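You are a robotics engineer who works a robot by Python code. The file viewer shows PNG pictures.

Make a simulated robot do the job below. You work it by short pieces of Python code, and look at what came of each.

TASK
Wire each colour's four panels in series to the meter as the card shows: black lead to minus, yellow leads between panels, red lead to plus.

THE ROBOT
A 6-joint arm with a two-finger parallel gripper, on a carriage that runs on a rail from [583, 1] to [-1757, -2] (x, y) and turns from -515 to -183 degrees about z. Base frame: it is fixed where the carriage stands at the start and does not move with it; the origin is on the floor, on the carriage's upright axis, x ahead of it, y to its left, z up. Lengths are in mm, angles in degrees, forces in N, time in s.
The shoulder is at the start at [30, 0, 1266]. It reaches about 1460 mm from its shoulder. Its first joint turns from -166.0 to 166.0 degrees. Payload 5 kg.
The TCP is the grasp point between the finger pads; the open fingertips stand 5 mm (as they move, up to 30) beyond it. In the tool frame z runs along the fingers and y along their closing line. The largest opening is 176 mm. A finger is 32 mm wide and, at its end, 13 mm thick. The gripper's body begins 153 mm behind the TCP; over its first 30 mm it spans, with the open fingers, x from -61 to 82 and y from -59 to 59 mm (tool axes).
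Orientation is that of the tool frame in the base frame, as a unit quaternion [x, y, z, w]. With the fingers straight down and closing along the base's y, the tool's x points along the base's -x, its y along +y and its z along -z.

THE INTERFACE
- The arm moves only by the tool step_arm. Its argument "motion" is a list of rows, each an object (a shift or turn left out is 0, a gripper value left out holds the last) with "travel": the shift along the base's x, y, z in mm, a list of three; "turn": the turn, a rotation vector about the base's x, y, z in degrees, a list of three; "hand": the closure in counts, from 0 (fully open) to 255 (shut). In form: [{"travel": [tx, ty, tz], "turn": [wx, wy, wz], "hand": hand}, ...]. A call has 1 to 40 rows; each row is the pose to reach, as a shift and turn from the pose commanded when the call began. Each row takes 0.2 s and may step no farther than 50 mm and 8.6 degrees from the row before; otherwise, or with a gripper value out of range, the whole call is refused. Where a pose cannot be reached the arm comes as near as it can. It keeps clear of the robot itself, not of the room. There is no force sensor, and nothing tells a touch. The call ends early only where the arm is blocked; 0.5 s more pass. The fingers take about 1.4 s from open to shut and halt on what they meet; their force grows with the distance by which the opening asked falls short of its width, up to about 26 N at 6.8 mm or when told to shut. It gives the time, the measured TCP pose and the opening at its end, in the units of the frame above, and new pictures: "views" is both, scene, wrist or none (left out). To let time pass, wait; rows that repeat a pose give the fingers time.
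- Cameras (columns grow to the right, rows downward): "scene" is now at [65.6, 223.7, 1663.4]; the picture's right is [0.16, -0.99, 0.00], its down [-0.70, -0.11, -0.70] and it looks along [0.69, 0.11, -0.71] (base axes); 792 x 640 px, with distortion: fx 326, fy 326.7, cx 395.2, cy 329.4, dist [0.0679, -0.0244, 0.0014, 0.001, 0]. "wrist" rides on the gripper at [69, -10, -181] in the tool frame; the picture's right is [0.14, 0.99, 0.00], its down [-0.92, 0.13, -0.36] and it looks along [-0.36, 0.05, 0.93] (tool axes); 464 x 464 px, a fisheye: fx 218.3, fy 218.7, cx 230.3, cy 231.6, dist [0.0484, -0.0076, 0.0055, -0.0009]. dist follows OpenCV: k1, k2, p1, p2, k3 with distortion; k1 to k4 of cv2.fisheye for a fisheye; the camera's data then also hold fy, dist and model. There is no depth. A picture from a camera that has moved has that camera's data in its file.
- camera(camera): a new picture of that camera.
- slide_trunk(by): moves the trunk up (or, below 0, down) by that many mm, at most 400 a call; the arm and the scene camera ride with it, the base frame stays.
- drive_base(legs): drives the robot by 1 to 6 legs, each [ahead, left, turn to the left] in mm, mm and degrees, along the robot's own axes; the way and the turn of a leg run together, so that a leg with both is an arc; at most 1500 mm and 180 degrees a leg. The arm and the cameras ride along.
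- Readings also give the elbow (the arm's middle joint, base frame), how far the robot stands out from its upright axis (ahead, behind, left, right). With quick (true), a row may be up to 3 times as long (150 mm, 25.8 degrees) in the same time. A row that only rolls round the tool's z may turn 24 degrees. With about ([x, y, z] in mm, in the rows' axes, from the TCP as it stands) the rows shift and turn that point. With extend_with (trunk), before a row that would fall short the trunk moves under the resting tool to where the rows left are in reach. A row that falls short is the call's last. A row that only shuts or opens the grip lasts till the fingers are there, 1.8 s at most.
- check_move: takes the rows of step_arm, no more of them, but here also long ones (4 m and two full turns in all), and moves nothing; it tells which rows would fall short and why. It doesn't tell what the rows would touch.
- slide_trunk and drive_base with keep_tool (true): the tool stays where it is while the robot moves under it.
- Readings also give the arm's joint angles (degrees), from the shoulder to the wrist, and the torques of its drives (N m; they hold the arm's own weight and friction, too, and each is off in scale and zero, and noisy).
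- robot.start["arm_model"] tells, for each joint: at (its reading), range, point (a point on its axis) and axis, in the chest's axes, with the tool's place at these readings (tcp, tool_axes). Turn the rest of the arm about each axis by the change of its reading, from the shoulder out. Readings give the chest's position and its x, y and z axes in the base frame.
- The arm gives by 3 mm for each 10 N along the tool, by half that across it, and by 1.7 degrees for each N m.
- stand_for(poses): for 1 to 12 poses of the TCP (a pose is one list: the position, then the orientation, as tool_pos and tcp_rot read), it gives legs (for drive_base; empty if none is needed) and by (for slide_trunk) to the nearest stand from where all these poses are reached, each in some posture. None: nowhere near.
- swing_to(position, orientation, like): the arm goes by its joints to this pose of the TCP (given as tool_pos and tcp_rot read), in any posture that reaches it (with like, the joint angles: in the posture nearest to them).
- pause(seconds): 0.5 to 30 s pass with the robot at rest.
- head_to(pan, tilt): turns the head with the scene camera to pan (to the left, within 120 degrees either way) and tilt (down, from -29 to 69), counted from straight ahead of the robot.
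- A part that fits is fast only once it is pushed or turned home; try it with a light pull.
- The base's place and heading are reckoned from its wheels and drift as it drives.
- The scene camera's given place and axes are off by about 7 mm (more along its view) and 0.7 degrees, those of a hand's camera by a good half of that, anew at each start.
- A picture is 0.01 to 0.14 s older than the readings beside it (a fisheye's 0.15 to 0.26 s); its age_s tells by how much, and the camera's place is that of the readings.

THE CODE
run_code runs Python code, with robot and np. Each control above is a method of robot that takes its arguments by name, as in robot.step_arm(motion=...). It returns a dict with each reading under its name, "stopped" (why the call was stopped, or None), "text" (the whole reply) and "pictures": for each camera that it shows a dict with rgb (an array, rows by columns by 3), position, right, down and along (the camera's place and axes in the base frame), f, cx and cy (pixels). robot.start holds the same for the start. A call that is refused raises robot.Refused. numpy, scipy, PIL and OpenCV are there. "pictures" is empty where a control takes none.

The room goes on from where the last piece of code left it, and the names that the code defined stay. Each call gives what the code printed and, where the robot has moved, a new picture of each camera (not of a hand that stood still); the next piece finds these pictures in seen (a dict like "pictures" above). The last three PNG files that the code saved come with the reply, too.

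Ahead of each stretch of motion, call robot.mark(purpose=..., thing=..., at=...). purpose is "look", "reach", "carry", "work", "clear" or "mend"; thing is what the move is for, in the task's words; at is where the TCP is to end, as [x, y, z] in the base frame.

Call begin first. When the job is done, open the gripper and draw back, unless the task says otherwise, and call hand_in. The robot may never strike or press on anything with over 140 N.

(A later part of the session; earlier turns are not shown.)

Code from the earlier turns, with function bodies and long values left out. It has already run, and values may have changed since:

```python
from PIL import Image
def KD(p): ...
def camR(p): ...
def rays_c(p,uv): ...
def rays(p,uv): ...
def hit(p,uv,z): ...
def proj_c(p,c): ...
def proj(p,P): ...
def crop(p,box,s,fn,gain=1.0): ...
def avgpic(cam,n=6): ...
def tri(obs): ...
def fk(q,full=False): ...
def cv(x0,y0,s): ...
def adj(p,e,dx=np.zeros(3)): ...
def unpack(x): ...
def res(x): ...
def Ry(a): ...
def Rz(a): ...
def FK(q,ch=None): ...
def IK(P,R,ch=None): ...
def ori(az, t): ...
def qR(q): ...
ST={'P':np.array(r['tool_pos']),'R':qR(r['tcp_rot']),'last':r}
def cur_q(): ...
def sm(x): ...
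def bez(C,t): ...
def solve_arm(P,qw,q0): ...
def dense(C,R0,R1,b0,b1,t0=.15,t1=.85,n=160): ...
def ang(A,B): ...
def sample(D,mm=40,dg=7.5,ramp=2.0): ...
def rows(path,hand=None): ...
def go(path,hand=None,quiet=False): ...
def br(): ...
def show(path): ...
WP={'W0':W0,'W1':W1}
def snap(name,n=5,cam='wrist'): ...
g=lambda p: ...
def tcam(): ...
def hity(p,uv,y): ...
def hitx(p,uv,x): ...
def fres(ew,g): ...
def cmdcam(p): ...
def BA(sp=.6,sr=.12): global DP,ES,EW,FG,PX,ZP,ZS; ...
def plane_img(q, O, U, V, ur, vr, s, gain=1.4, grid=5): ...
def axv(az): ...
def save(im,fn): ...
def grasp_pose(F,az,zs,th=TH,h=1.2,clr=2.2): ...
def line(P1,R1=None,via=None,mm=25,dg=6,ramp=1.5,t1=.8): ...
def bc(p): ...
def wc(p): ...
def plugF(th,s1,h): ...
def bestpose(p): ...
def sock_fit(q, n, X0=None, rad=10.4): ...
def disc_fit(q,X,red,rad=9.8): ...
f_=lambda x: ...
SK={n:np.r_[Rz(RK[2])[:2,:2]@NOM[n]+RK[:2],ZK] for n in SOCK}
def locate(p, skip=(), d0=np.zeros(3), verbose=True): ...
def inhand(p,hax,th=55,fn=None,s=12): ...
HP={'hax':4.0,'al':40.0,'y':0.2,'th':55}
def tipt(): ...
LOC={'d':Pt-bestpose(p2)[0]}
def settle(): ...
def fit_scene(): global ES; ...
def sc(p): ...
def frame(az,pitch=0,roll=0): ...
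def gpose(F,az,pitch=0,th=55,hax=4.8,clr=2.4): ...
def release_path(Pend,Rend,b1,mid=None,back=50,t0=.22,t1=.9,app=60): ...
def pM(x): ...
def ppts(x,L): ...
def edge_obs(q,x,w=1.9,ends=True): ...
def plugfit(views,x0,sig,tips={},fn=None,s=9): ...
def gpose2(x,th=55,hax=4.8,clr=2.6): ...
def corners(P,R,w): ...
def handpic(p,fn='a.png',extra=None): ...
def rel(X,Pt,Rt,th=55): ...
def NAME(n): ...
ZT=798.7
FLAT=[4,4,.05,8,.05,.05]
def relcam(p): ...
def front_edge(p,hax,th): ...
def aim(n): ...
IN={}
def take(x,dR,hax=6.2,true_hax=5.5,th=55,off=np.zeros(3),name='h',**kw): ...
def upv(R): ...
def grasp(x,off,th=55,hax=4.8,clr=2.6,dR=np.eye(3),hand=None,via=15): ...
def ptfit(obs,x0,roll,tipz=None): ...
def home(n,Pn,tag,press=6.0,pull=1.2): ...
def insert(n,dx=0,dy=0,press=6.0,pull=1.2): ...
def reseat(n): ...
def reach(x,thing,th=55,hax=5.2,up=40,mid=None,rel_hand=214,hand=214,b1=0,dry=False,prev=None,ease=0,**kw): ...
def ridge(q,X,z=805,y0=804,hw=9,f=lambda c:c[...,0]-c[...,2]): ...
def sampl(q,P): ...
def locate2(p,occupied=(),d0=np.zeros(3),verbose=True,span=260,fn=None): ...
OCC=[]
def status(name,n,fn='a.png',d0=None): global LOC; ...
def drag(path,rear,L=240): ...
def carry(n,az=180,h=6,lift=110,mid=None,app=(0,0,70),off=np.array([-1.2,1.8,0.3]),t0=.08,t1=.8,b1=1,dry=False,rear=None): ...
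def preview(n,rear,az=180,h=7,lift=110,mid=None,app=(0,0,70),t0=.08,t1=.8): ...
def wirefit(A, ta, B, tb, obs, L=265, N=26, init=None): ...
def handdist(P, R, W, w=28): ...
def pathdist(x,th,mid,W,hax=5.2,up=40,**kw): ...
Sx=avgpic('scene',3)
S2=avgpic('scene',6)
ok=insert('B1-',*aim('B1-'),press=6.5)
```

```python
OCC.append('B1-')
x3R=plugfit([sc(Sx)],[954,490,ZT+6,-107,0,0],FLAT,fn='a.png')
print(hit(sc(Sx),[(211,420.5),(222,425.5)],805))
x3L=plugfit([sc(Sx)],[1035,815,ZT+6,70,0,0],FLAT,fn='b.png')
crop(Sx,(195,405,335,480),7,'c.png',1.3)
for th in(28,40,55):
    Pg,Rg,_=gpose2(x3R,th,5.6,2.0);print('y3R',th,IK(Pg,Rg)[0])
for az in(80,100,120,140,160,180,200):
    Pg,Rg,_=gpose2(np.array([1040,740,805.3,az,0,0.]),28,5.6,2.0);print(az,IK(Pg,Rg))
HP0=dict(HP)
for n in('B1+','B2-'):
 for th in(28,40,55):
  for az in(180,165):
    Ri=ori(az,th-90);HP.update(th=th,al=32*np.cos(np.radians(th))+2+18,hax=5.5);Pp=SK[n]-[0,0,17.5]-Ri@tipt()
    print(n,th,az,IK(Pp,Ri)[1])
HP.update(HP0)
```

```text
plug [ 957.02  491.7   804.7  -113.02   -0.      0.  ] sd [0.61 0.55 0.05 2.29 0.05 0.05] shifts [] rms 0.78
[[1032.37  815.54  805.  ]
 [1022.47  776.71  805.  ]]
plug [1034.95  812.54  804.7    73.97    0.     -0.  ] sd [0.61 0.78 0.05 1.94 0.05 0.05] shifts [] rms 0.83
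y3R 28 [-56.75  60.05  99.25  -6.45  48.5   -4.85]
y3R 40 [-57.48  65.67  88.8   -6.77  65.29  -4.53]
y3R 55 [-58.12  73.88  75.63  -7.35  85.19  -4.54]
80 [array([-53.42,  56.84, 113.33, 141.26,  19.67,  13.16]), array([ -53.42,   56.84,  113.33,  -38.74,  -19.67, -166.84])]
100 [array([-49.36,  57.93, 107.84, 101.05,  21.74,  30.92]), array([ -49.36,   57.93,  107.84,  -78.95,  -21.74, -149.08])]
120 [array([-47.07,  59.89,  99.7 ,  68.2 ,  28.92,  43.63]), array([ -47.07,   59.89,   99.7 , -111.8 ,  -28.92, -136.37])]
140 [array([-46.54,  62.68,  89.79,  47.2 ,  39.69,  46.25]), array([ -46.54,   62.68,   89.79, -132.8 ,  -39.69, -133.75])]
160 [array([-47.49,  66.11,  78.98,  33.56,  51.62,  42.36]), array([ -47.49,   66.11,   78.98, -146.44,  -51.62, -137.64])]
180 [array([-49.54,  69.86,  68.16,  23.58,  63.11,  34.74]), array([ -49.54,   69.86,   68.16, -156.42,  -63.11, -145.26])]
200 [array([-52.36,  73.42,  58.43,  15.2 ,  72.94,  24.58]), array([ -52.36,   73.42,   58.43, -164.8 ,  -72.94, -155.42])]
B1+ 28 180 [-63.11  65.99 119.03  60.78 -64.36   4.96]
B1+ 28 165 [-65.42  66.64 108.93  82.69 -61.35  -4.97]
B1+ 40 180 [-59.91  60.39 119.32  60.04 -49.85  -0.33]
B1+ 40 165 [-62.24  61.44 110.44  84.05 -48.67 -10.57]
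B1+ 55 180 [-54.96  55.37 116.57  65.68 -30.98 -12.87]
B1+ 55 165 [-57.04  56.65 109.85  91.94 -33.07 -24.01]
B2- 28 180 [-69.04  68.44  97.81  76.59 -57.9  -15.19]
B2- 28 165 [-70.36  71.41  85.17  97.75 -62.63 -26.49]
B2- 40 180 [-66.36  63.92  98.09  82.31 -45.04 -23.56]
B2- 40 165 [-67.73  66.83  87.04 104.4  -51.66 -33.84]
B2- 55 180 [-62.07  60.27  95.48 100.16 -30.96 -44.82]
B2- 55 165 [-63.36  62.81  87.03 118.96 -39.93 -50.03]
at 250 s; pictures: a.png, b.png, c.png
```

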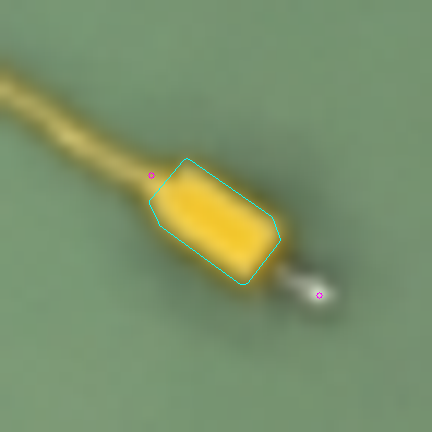

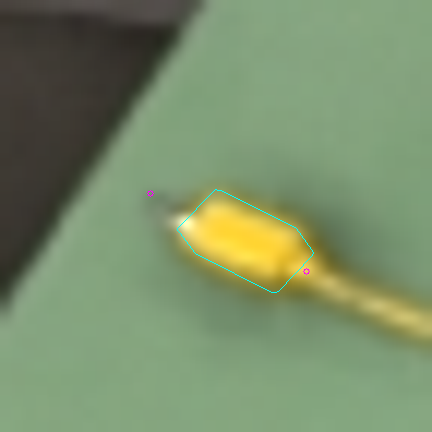

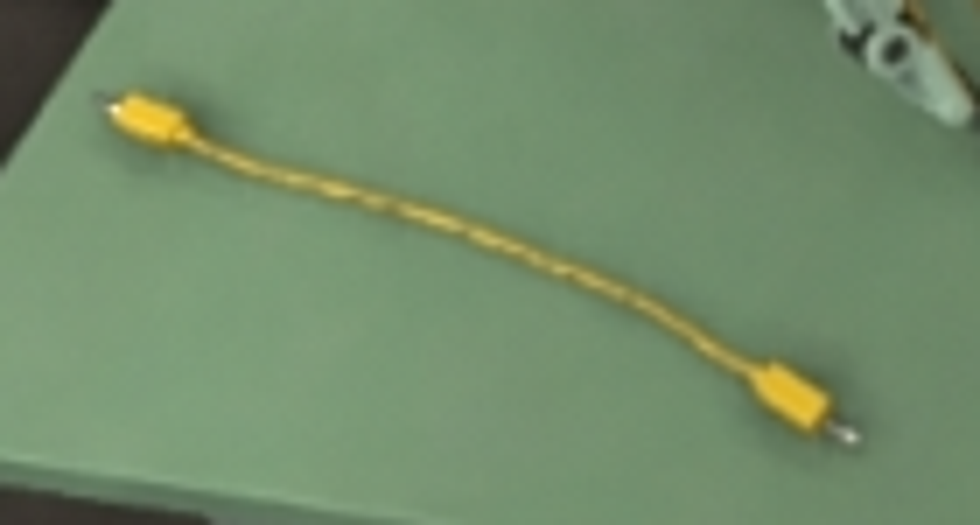

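```python
x3R[3]=-110
reach(x3R,"yellow lead's plug",th=45,hax=5.2,up=40,mid=[[1000,560,975]],app=45,t0=.22,dry=True)
```

```text
23 rows; q min [-69.18  44.83  86.13  -8.42 -62.64  -5.94] max [-49.1   66.32 124.81  70.57  73.8   -0.65] Pg [969.03 524.71 832.03]
every row is in reach
tips [1186.1   603.7   851.73] z [ 0.89 -0.03 -0.45] low body [983.88 551.73 861.75]
tips [1164.35  603.33  863.3 ] z [ 0.89 -0.03 -0.45] low body [962.13 551.36 873.32]
tips [1138.39  600.45  875.96] z [ 0.87 -0.01 -0.5 ] low body [939.49 661.32 896.59]
tips [1124.22  598.84  879.76] z [ 0.8   0.04 -0.6 ] low body [931.19 531.47 923.26]
tips [1110.98  596.82  882.84] z [ 0.72  0.08 -0.69] low body [927.89 519.92 948.11]
tips [1098.    594.39  885.6 ] z [ 0.63  0.12 -0.77] low body [927.81 508.4  971.25]
tips [1085.05  591.49  888.17] z [ 0.53  0.15 -0.84] low body [930.64 496.86 992.56]
tips [1072.1   588.1   890.58] z [ 0.42  0.17 -0.89] low body [ 936.21  485.52 1011.85]
tips [1059.25  584.14  892.76] z [ 0.31  0.19 -0.93] low body [ 944.34  474.84 1028.93]
tips [1046.68  579.6   894.61] z [ 0.19  0.19 -0.96] low body [ 954.71  465.51 1043.67]
tips [1034.64  574.49  896.04] z [ 0.08  0.18 -0.98] low body [ 966.82  458.31 1056.03]
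tips [1023.37  568.85  896.94] z [-0.02  0.14 -0.99] low body [ 980.    453.98 1066.12]
tips [1013.06  562.76  897.27] z [-0.11  0.09 -0.99] low body [1114.92  528.26 1067.94]
tips [1003.78  556.33  897.02] z [-0.18  0.02 -0.98] low body [1119.57  541.1  1061.49]
tips [995.56 549.64 896.19] z [-0.24 -0.06 -0.97] low body [1121.45  555.89 1053.67]
tips [988.36 542.8  894.77] z [-0.28 -0.15 -0.95] low body [1120.53  571.93 1044.34]
tips [982.13 535.88 892.75] z [-0.3  -0.25 -0.92] low body [1116.94  588.51 1033.27]
tips [976.8  528.98 890.05] z [-0.31 -0.35 -0.89] low body [1110.9   604.97 1020.18]
tips [972.31 522.18 886.51] z [-0.3  -0.45 -0.84] low body [1102.73  620.7  1004.72]
tips [968.58 515.56 881.79] z [-0.28 -0.55 -0.79] low body [1092.83  635.15  986.43]
tips [965.66 509.44 875.31] z [-0.25 -0.64 -0.72] low body [1082.12  647.43  965.23]
tips [962.24 505.28 859.48] z [-0.24 -0.66 -0.71] low body [965.8  687.59 945.74]
tips [961.78 504.78 850.81] z [-0.24 -0.66 -0.71] low body [965.34 687.09 937.08]
at 250 s; pictures: scene, wrist
```

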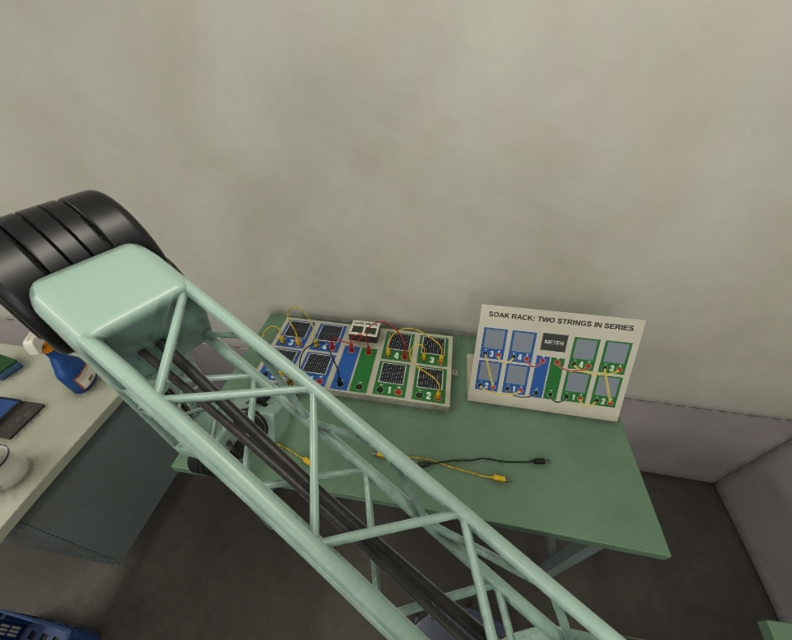

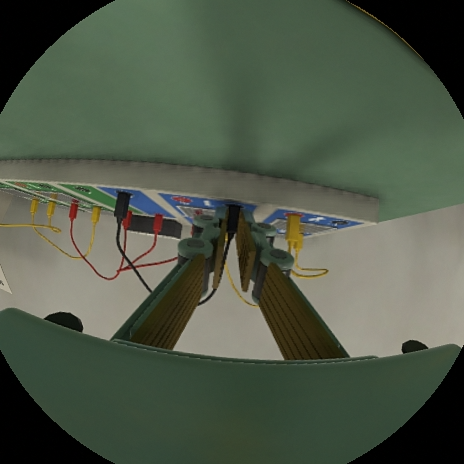

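```python
path=reach(x3R,"yellow lead's plug",th=45,hax=5.2,up=40,mid=[[1000,560,975]],app=45,t0=.22,prev="black plug in blue panel 1 minus")
p=snap('y3R');Sx=avgpic('scene',3)
q2,dR=relcam(p);xr=plugfit([q2],x3R,FLAT,fn='a.png');print(xr-x3R)
q,Pt,Rt=locate2(p,occupied=OCC);xg=plugfit([q],np.r_[xr[:2],805.3,xr[3:]],FLAT);print(xg-xr)
```

```text
23 rows; q min [-69.18  44.83  86.13  -8.42 -62.64  -5.94] max [-49.1   66.32 124.81  70.57  73.8   -0.65] Pg [969.03 524.71 832.03]
every row is in reach
t 256.2 pos [970.8, 524.2, 870.9] err [ 1.77 -0.51 -1.13] rot [0.22 0.32 0.19] w 28.1 q [-58.6  65.2  86.   -8.4  73.4  -6.1] chest [561.8, 0.8, 1265.4]
plug [ 955.27  487.75  804.7  -112.47   -0.     -0.01] sd [0.19 0.22 0.05 0.65 0.05 0.05] shifts [] rms 0.71
[-1.75 -3.95 -0.   -2.47 -0.   -0.01]
strip fit: px 2682 rms 0.71 tool-cmd [0.81 1.32 1.01] rot [0.23 0.33 0.12]
plug [ 955.8   488.91  805.3  -112.53   -0.     -0.02] sd [0.19 0.22 0.05 0.64 0.05 0.05] shifts [] rms 0.7
[ 0.53  1.16  0.6  -0.06 -0.   -0.01]
at 257 s; pictures: scene, wrist, a.png
```

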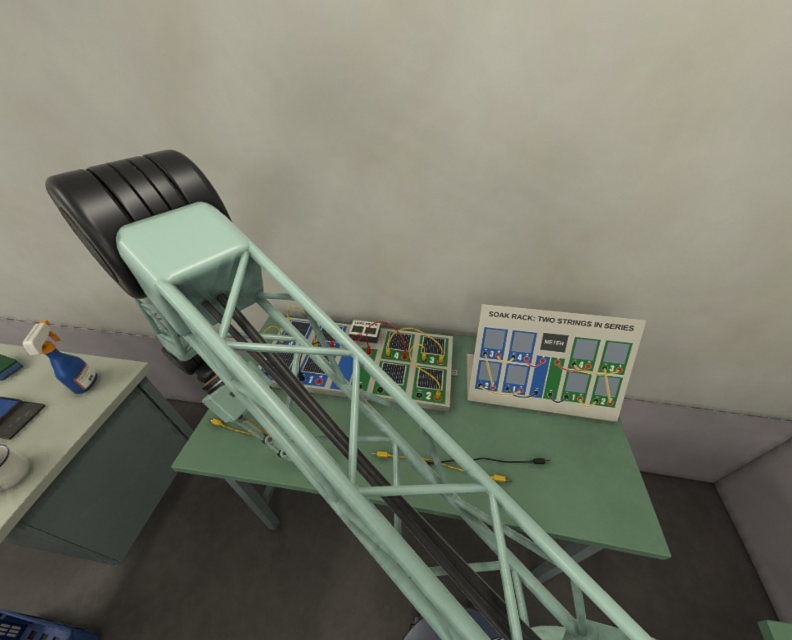

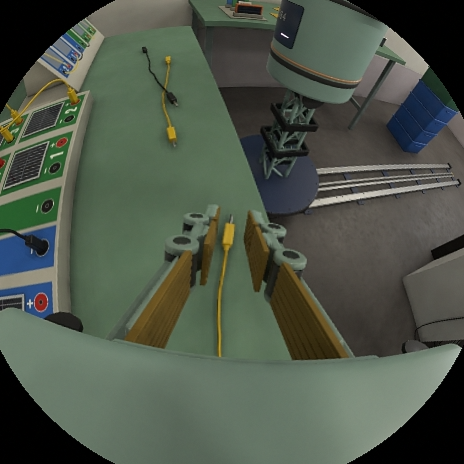

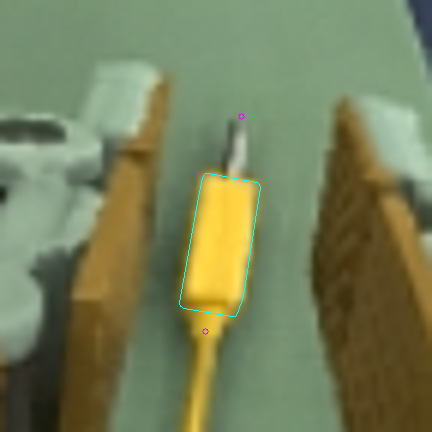

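```python
xg[3]=-111.3
p=take(xg,Rt@ST['R'].T,th=45,hax=6.6,true_hax=5.6,off=Pt-ST['P'],name='hy3R',via=10)
```

```text
lowest finger corner 798.6890252246466
t 258.3 pos [967.8, 522.4, 830.7] err [0.04 2.08 0.49] rot [-0.04  0.36  0.33] w 11.9 q [-58.3  68.3  84.8  -8.   71.8  -5. ] chest [561.8, 0.8, 1265.3]
edges [26.34 25.81] {'hax': 5.6, 'al': 44.47199645042407, 'y': -0.3, 'th': 45} tq [  0.27 -67.55  -7.95   0.14   0.21   0.44]
at 259 s; pictures: scene, wrist, a.png
```

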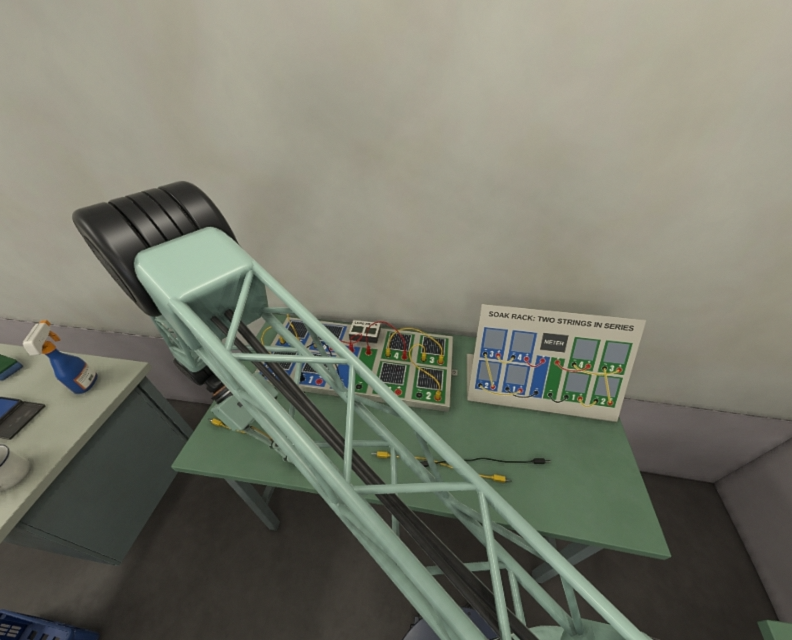

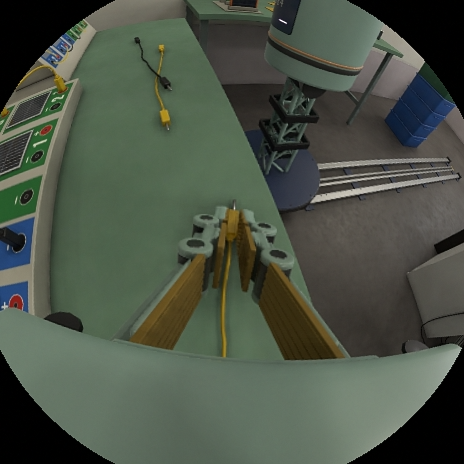

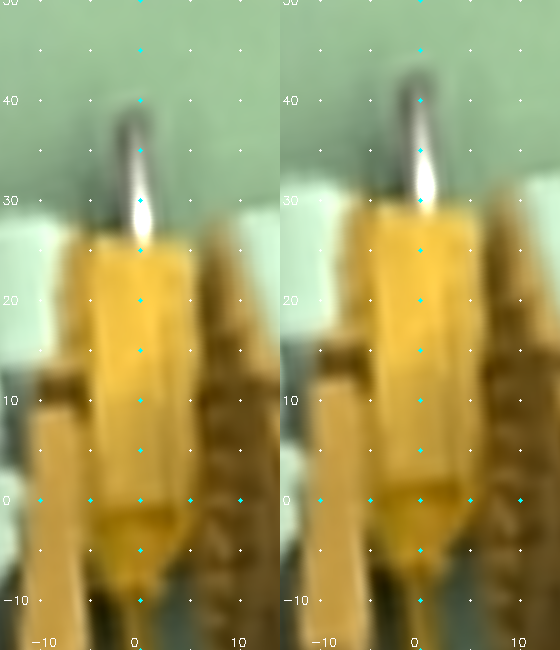

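```python
HP.update(al=44.0,y=-0.4)
Sy=avgpic('scene',4)
a=np.hstack([np.array(Image.fromarray(np.clip(s['rgb']*1.4,0,255).astype(np.uint8)).crop((280,335,360,405)).resize((560,490),Image.BICUBIC)) for s in(Sx,Sy)]);save(a,'a.png')
crop(IN['last'],(90,170,280,340),5,'b.png',1.8)
preview('B1+',[1026,783],az=178,lift=[0,-10,110],mid=[[1040,500,950]],app=(-45,0,50))
```

```text
max J3 127.21299630646016
grip [964.57 510.03 807.85] body [1016.34  644.97  974.48] other end [1017.26  744.15] dist 240
grip [971.85 509.68 846.98] body [1032.11  621.66 1027.22] other end [1016.68  741.41] dist 240
grip [983.86 514.31 867.07] body [1050.68  581.75 1066.18] other end [1016.68  741.41] dist 238
grip [999.67 519.12 881.09] body [1058.92  543.6  1092.15] other end [1016.68  741.41] dist 236
grip [1019.44  523.27  892.09] body [1055.71  512.26 1109.39] other end [1016.68  741.41] dist 235
grip [1043.23  526.46  901.01] body [1042.12  493.18 1119.07] other end [1016.68  741.41] dist 237
grip [1070.51  529.03  908.07] body [1022.17  490.08 1119.74] other end [1017.26  739.12] dist 240
grip [1100.06  531.86  913.  ] body [1002.35  502.24 1108.53] other end [1020.3   730.79] dist 240
grip [1131.54  535.93  914.7 ] body [ 989.66  525.29 1083.26] other end [1025.41  721.13] dist 240
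grip [1176.82  545.55  900.92] body [1010.05  551.37 1045.17] other end [1032.63  711.71] dist 240
grip [1201.07  549.08  880.5 ] body [1034.3   554.9  1024.75] other end [1037.12  707.26] dist 240
at 259 s; pictures: a.png, b.png
```

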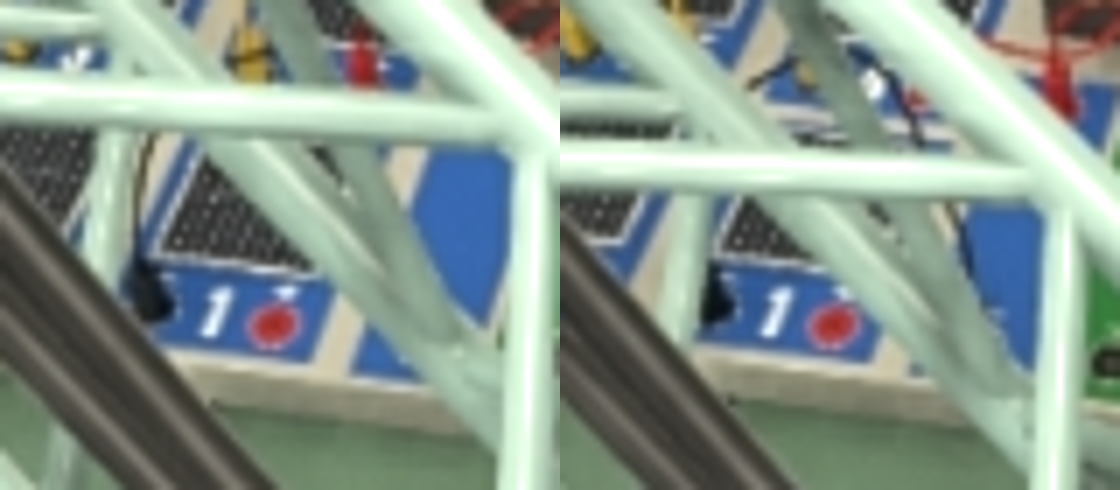

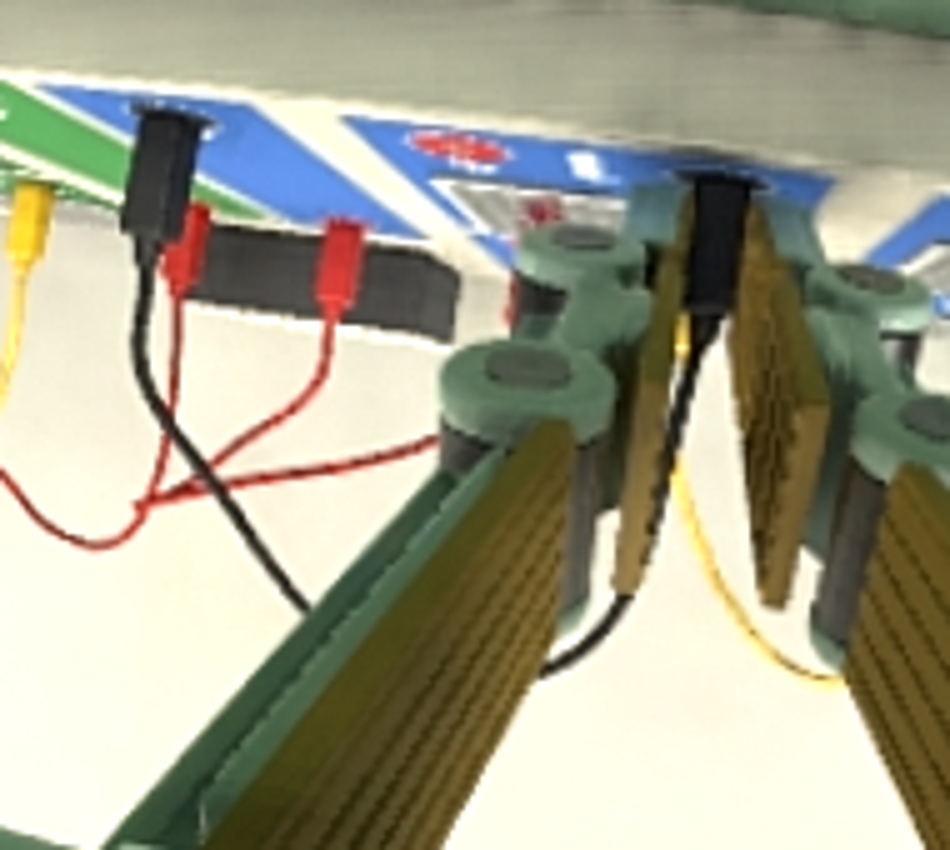

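```python
c1=cv(90,170,5);c2=cv(280,335,7)
uv1=[c1(*e) for e in[(140,330),(150,400),(200,470),(250,535),(305,603),(545,672),(590,645),(625,600),(660,500),(695,380)]]
uv2=[c2(*e) for e in[(135,240),(140,170),(150,135),(190,88),(225,65),(290,48),(330,80),(358,135),(392,215),(410,275)]]
for L in(235,255):
    W=wirefit(SK['BM-']+[0,0,31],np.array([0,0,1.]),SK['B1-']+[0,0,31],np.array([0,0,1.]),[(LOC['q'],uv1),(sc(Sy),uv2)],L=L);print(W[::2].round().astype(int).tolist())
Ri=ori(178,-45);Pp=SK['B1+']+[0,0,7]-Ri@tipt();print(handdist(Pp,Ri,W),handdist(Pp-[0,0,25],Ri,W))
```

```text
[[1196, 482, 860], [1199, 484, 879], [1206, 489, 895], [1213, 498, 910], [1221, 509, 923], [1228, 522, 935], [1231, 539, 942], [1229, 558, 944], [1224, 575, 940], [1217, 589, 930], [1210, 597, 914], [1204, 601, 897], [1199, 603, 879], [1195, 605, 860]]
[[1196, 482, 860], [1200, 483, 880], [1208, 488, 897], [1218, 497, 912], [1227, 508, 926], [1235, 521, 939], [1239, 538, 947], [1237, 558, 949], [1230, 575, 944], [1221, 589, 933], [1213, 597, 917], [1205, 601, 899], [1199, 604, 880], [1195, 605, 860]]
[(26.9, 23), (26.6, 22), (77.7, 20), (158.5, 17)] [(28.6, 26), (22.3, 25), (68.1, 22), (143.4, 18)]
at 259 s; pictures: none, as the robot has not moved
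```

```python
p=carry('B1+',az=178,h=7,lift=[0,-10,110],mid=[[1040,505,950]],app=(-45,0,50))
```

```text
21 rows; q min [-61.05  43.11  85.7   -8.03 -42.89  -6.76] max [-45.88  67.36 127.13  66.82  72.06  -4.6 ]
every row is in reach
t 263.5 pos [1169.2, 547.2, 889.9] err [-0.57 -1.21 -0.2 ] rot [-0.07 -0.07  0.36] w 11.9 q [-58.4  56.3 118.7  64.8 -42.8  -6.6] chest [561.9, 0.9, 1265.3]
strip fit: px 5189 rms 0.99 tool-cmd [-1.17  1.04 -0.74] rot [-0.05 -0.1   0.44]
preB1+ tip-socket [ 0.13 -0.61  6.01] tool-cmd [-1.17  1.04 -0.74] read-cmd [ 0.53 -0.61 -0.3 ] rot [-0.05 -0.1   0.44] w 11.9 tq [  0.44 -63.56  -4.97  -0.41  -2.31   0.44]
at 264 s; pictures: scene, wrist, a.png
```

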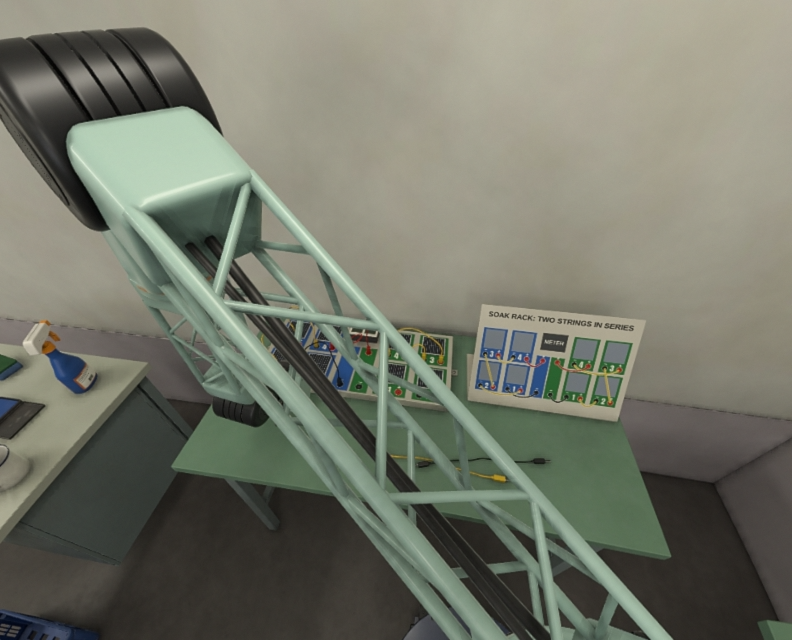

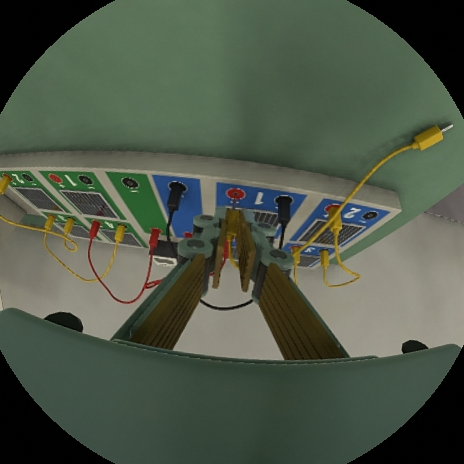

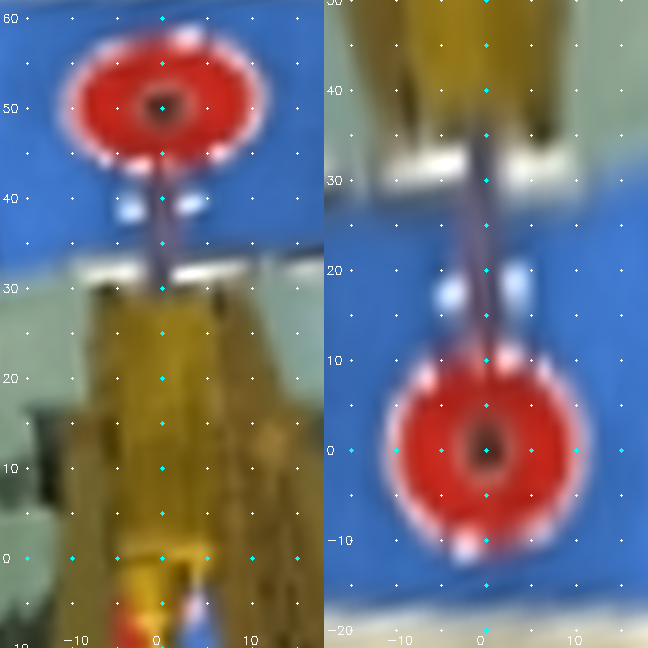

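```python
HP.update(y=-0.1); ok=insert('B1+',*aim('B1+'),press=6.5);print(ok)
```

```text
socket seen off by [-0.11 -0.07  0.  ] 10.7 0.27
B1+_14_a tip-socket [ 0.3  -0.21 -4.21] tool-cmd [-0.7   0.9  -0.41] read-cmd [ 0.19 -0.45 -1.29] rot [-0.05 -0.03  0.44] w 11.9 tq [  0.49 -63.34  -3.76  -0.31  -2.31   0.49]
B1+_14_b tip-socket [  0.81   0.19 -17.83] tool-cmd [-1.12  1.41  5.08] read-cmd [1.29 0.35 6.61] rot [-0.11 -1.03  0.31] w 11.9 tq [  0.09 -53.88  -1.99  -0.45   1.42   0.5 ]
B1+_14_c tip-socket [  0.54   0.15 -17.74] tool-cmd [-0.26  1.26 -1.72] read-cmd [ 0.99  0.35 -2.46] rot [-0.07  0.18  0.46] w 11.9 tq [ -0.1  -69.51  -5.82  -0.03  -3.81   0.35]
HOLDS 17.83 17.74
True
at 268 s; pictures: scene, wrist, a.png
```

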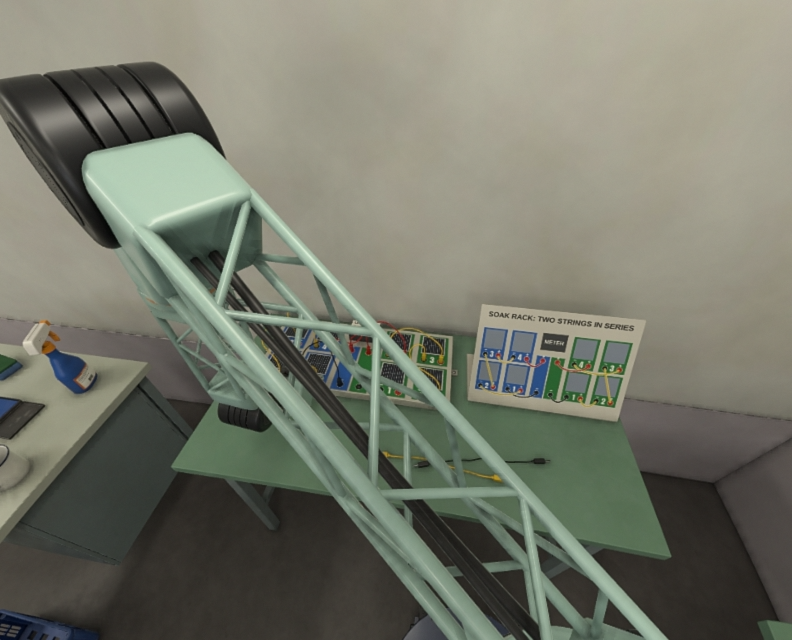

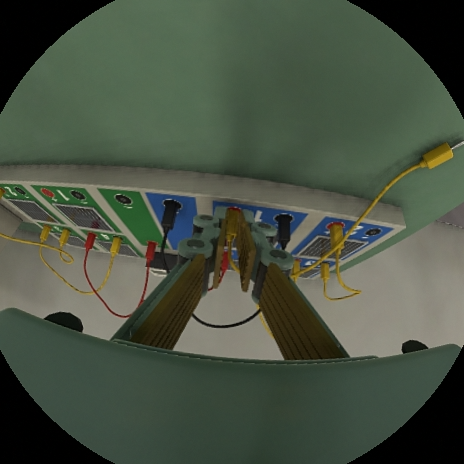

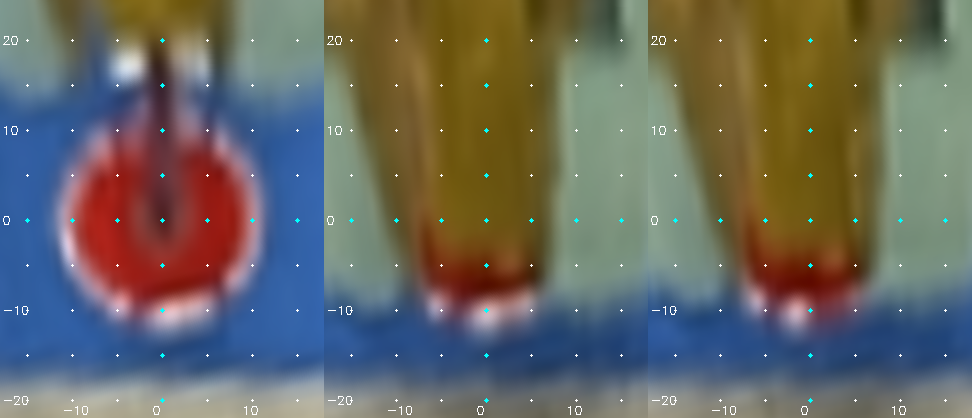

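```python
OCC.append('B1+');qw=LOC['q']
crop(IN['last'],(384,115,464,195),10,'b.png',1.6)
print(hit(qw,[(452,152),(424,163),(463,145)],805.3))
a=hit(qw,[(452,152),(424,163)],805.3);d=a[0]-a[1]
x3L=plugfit([qw],[*a[0][:2],805.3,np.degrees(np.arctan2(d[1],d[0])),0,0],FLAT,fn='a.png')
crop(IN['last'],(250,130,464,330),4,'c.png',1.6)
```

```text
[[1064.82  738.71  805.3 ]
 [1089.88  720.81  805.3 ]
 [1052.5   742.75  805.3 ]]
plug [1063.21  733.27  805.29  154.14    0.      0.01] sd [0.2  0.27 0.05 1.16 0.05 0.05] shifts [] rms 1.38
at 268 s; pictures: b.png, a.png, c.png
```

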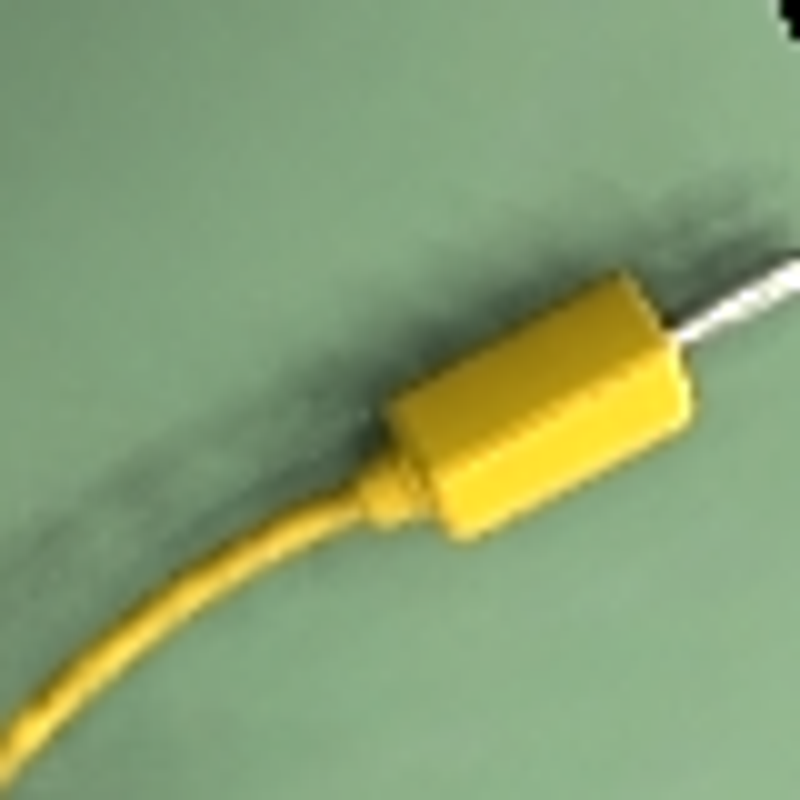

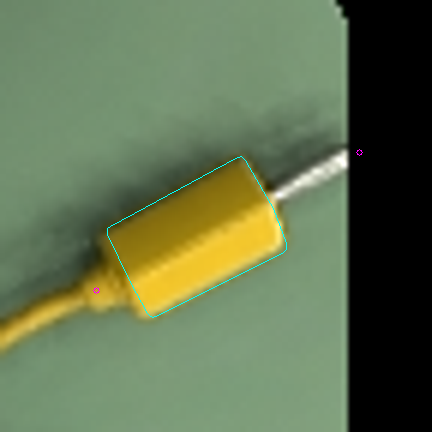

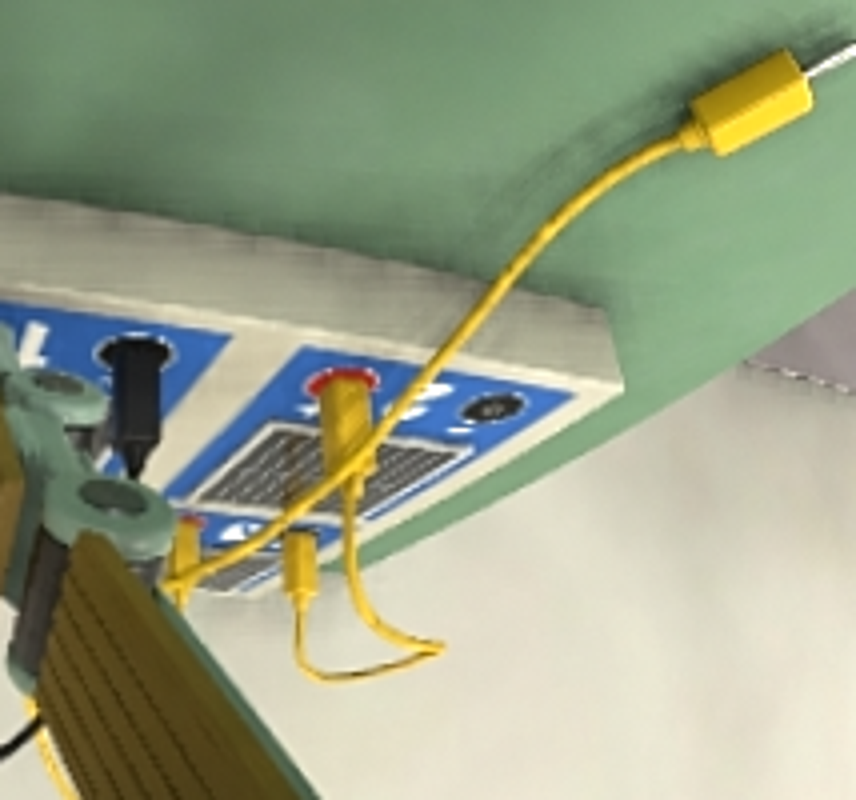

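```python
c1=cv(250,130,4)
uvA=[c1(*e) for e in[(660,150),(600,186),(550,230),(500,290),(450,345),(400,408),(350,465),(290,517),(230,555),(175,585)]]
ax=pM(x3L)[:,0];UP=np.array([0,0,1.])
WA=wirefit(SK['B1+']+[0,0,31],UP,x3L[:3]-ax*31,-ax,[(qw,uvA)],L=250,init=[1170,620,920]);print(WA[::2].round().astype(int).tolist())
crop(S2,(250,295,330,385),9,'a.png',1.4);crop(WP['preB1-'],(260,180,350,280),9,'b.png',1.6)
```

```text
[[1195, 549, 860], [1193, 557, 878], [1189, 571, 890], [1184, 588, 897], [1177, 606, 898], [1169, 622, 891], [1161, 636, 880], [1153, 648, 868], [1145, 660, 854], [1136, 671, 841], [1127, 683, 828], [1117, 695, 817], [1106, 708, 809], [1091, 720, 805]]
at 268 s; pictures: a.png, b.png
```

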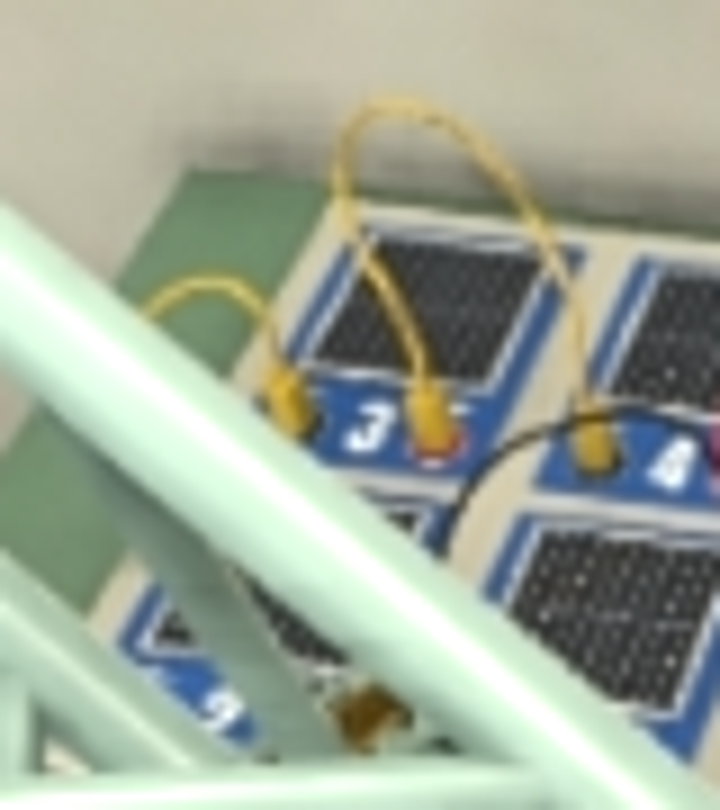

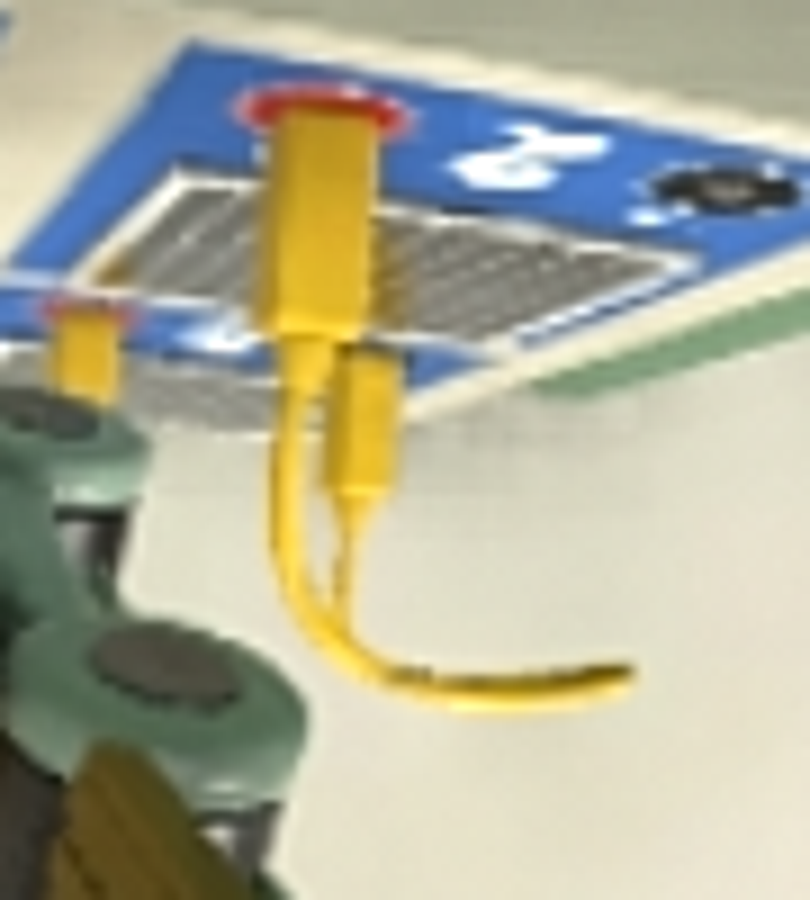

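```python
c1=cv(250,130,4);c2=cv(250,295,9)
uvB=[c1(*e) for e in[(348,530),(353,580),(370,620),(400,640),(442,650),(400,666),(340,678),(308,668),(300,635)]]
uvS=[c2(*e) for e in[(150,320),(185,290),(215,283),(250,300),(272,340)]]
WB=wirefit(SK['B2+']+[0,0,31],UP,SK['B3-']+[0,0,31],UP,[(qw,uvB),(sc(S2),uvS)],L=250,init=[1250,830,920]);print(WB[::2].round().astype(int).tolist())
WK=W.copy();x3L[3]=153
for th in(22,26,30,35):
    Pg,Rg,_=gpose2(x3L,th,5.6,2.0);print(th,[[d[0] for d in handdist(Pg,Rg,w_)] for w_ in(WA[:-5],WB,WK)],IK(Pg,Rg)[0])
HP0=dict(HP)
for az in(180,170):
    th=28;Ri=ori(az,th-90);HP.update(th=th,al=32*np.cos(np.radians(th))+2+18,hax=5.5);Pp=SK['B2-']-[0,0,17.5]-Ri@tipt();print(az,handdist(Pp,Ri,WB),handdist(Pp+[0,0,25],Ri,WB))
HP.update(HP0)
pathdist(x3L,28,[[1020,640,1010]],WA[3:-5],app=45,t0=.22)
```

```text
[[1195, 669, 860], [1200, 670, 879], [1206, 679, 895], [1213, 695, 903], [1220, 713, 904], [1232, 728, 906], [1246, 739, 909], [1264, 747, 913], [1283, 750, 915], [1302, 749, 914], [1319, 745, 908], [1331, 736, 896], [1336, 728, 879], [1335, 725, 860]]
22 [[30.1, 30.1, 47.8, 57.6], [95.1, 84.0, 68.0, 49.0], [127.1, 113.7, 104.5, 64.0]] [-47.7   63.9   82.89  31.42  43.84  49.68]
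26 [[28.2, 28.2, 42.6, 47.5], [92.7, 78.9, 58.8, 40.3], [124.7, 108.7, 94.2, 51.7]] [-46.32  64.93  81.55  34.89  47.2   46.11]
30 [[26.4, 26.4, 37.2, 38.2], [90.6, 74.0, 49.5, 33.1], [122.6, 103.8, 82.7, 39.7]] [-45.    66.1   80.09  37.88  50.72  43.12]
35 [[23.9, 23.9, 30.6, 27.4], [88.5, 68.3, 37.4, 27.6], [120.5, 98.1, 68.1, 24.0]] [-43.46  67.75  78.08  41.09  55.28  40.06]
180 [(29.1, 0), (28.2, 1), (81.6, 2), (171.7, 4)] [(20.5, 5), (32.9, 4), (90.9, 4), (183.5, 4)]
170 [(28.6, 0), (36.0, 1), (90.6, 2), (177.8, 5)] [(22.7, 5), (40.2, 4), (98.1, 4), (189.5, 5)]
[1184.  548.  853.] [ 0.71 -0.02 -0.71] [11.3, 14.0, 51.8, 144.5] [-59.  58. 119.  65. -43.  -5.]
[1167.  551.  870.] [ 0.71 -0.02 -0.71] [13.5, 23.6, 75.6, 168.5] [-61.  56. 120.  66. -43.  -5.]
[1144.  561.  890.] [ 0.68 -0.   -0.74] [26.2, 48.8, 106.5, 199.5] [-62.  53. 121.  68. -40.  -5.]
[1130.  571.  899.] [ 0.61  0.05 -0.79] [36.9, 62.9, 122.2, 214.7] [-60.  50. 122.  65. -34.  -1.]
[1118.  582.  906.] [ 0.53  0.1  -0.84] [46.3, 74.0, 132.5, 223.5] [-59.  48. 122.  63. -27.   3.]
[1107.  594.  911.] [ 0.44  0.15 -0.88] [55.0, 82.3, 139.1, 227.4] [-57.  46. 121.  60. -20.   7.]
[1098.  606.  915.] [ 0.35  0.19 -0.92] [62.8, 88.6, 142.7, 226.4] [-55.  45. 120.  58. -12.  11.]
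[1089.  620.  918.] [ 0.26  0.23 -0.94] [69.4, 93.1, 143.8, 221.6] [-53.  45. 118.  55.  -5.  15.]
[1081.  634.  920.] [ 0.15  0.26 -0.95] [74.9, 96.3, 142.4, 213.1] [-51.  45. 116.  52.   3.  20.]
[1075.  649.  919.] [ 0.04  0.29 -0.96] [79.4, 97.7, 138.4, 200.9] [-50.  46. 112.  49.  12.  24.]
[1070.  664.  916.] [-0.07  0.3  -0.95] [82.5, 97.5, 131.9, 185.0] [-48.  48. 107.  46.  21.  29.]
[1067.  681.  910.] [-0.19  0.29 -0.94] [82.9, 95.0, 122.5, 165.4] [-47.  50. 102.  43.  30.  35.]
[1067.  699.  898.] [-0.31  0.27 -0.91] [78.5, 88.3, 109.2, 141.6] [-46.  54.  94.  39.  40.  40.]
[1072.  717.  876.] [-0.41  0.22 -0.89] [63.7, 73.8, 88.9, 112.1] [-46.  60.  85.  36.  50.  46.]
[1077.  725.  856.] [-0.42  0.21 -0.88] [50.0, 58.4, 73.0, 91.4] [-46.  62.  82.  35.  51.  46.]
[1078.  726.  848.] [-0.42  0.21 -0.88] [45.7, 52.0, 66.9, 83.0] [-46.  63.  82.  35.  51.  46.]
at 268 s; pictures: none, as the robot has not moved
```

```python
path=reach(x3L,"yellow lead's other plug",th=28,hax=5.2,up=40,mid=[[1035,640,985]],app=45,t0=.22,prev="yellow plug in blue panel 1 plus")
p=snap('y3L');Sx=avgpic('scene',3)
q2,dR=relcam(p);xr=plugfit([q2],x3L,FLAT,fn='a.png');print(xr-x3L)
crop(p,(170,170,300,300),7,'b.png',1.5)
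```

```text
16 rows; q min [-61.52  45.55  81.74  35.31 -43.24  -5.44] max [-45.48  62.65 121.65  67.42  50.77  46.23] Pg [1090.66  719.28  834.09]
every row is in reach
t 272.8 pos [1091.8, 718.9, 872.6] err [ 1.13 -0.39 -1.49] rot [0.13 0.07 0.14] w 27.9 q [-45.4  62.8  81.6  35.5  50.7  45.8] chest [562.0, 1.1, 1265.3]
plug [1060.74  731.26  805.29  152.16    0.      0.  ] sd [0.2  0.18 0.05 0.63 0.05 0.05] shifts [] rms 0.46
[-2.46 -2.   -0.   -0.84 -0.   -0.01]
at 273 s; pictures: scene, wrist, a.png, b.png
```

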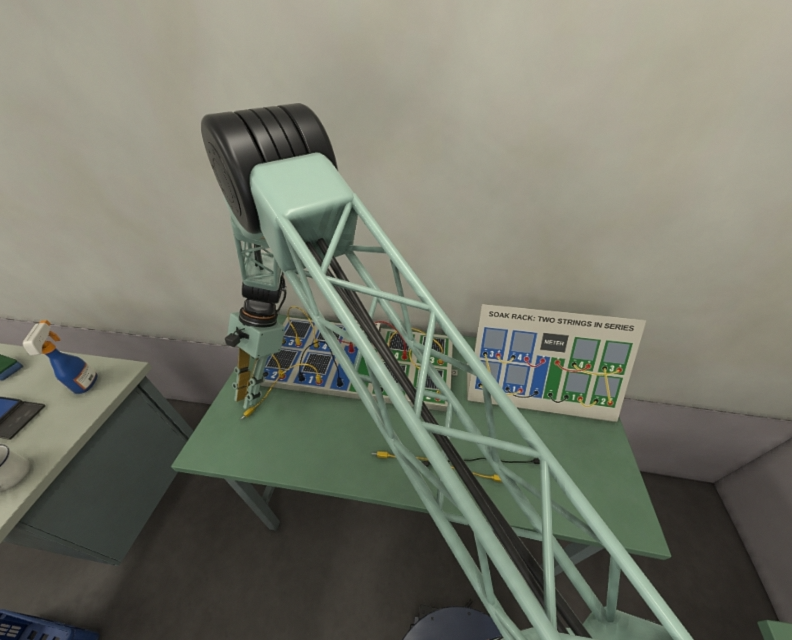

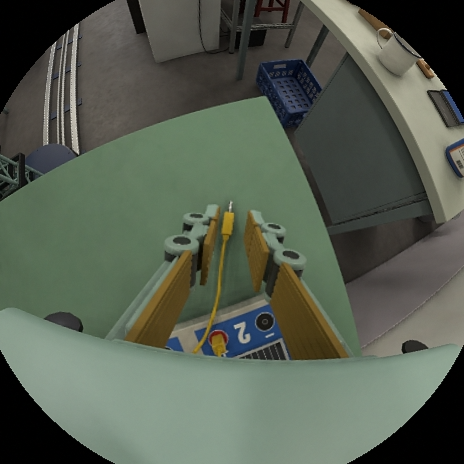

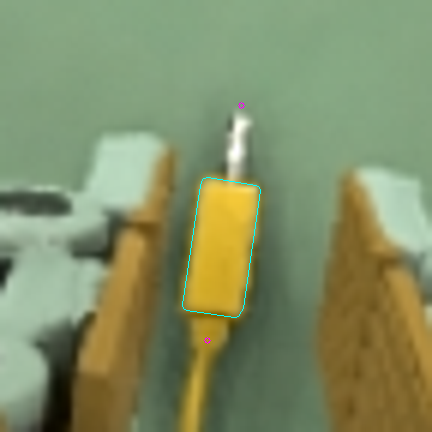

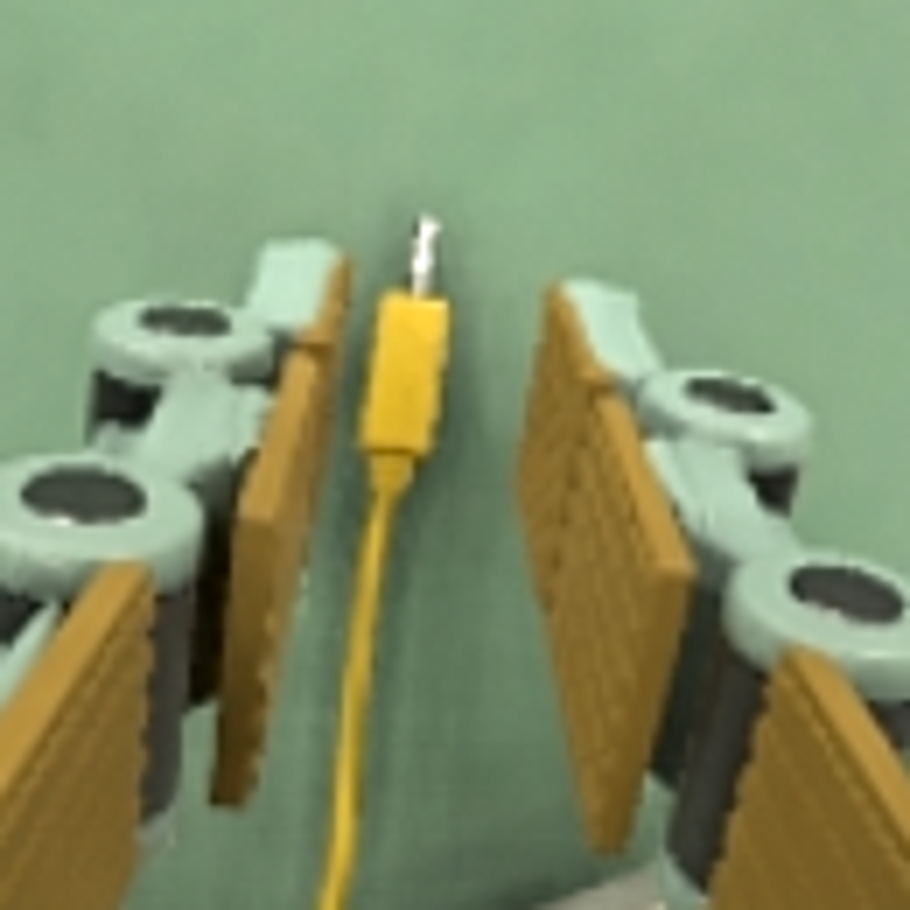

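```python
q,Pt,Rt=locate2(p,occupied=OCC)
xg=plugfit([q],np.r_[xr[:2],805.3,xr[3:]],FLAT)
xf=plugfit([q,qw,sc(Sx)],xg,[4,4,3,8,10,10],fn='a.png')
```

```text
strip fit: px 0 rms 0.0 tool-cmd [ 1.21 -0.18 -0.3 ] rot [ 0.27 -0.18 -0.05]
plug [1062.    731.05  805.3   152.16   -0.     -0.  ] sd [0.2  0.18 0.05 0.64 0.05 0.05] shifts [] rms 0.46
plug [1061.97  731.24  802.82  151.67    3.92    0.96] sd [0.28 0.22 1.24 0.62 0.82 0.94] shifts [-2.48 -4.74  0.23 -1.78 -1.12 -1.2 ] rms 1.09
at 273 s; pictures: a.png
```

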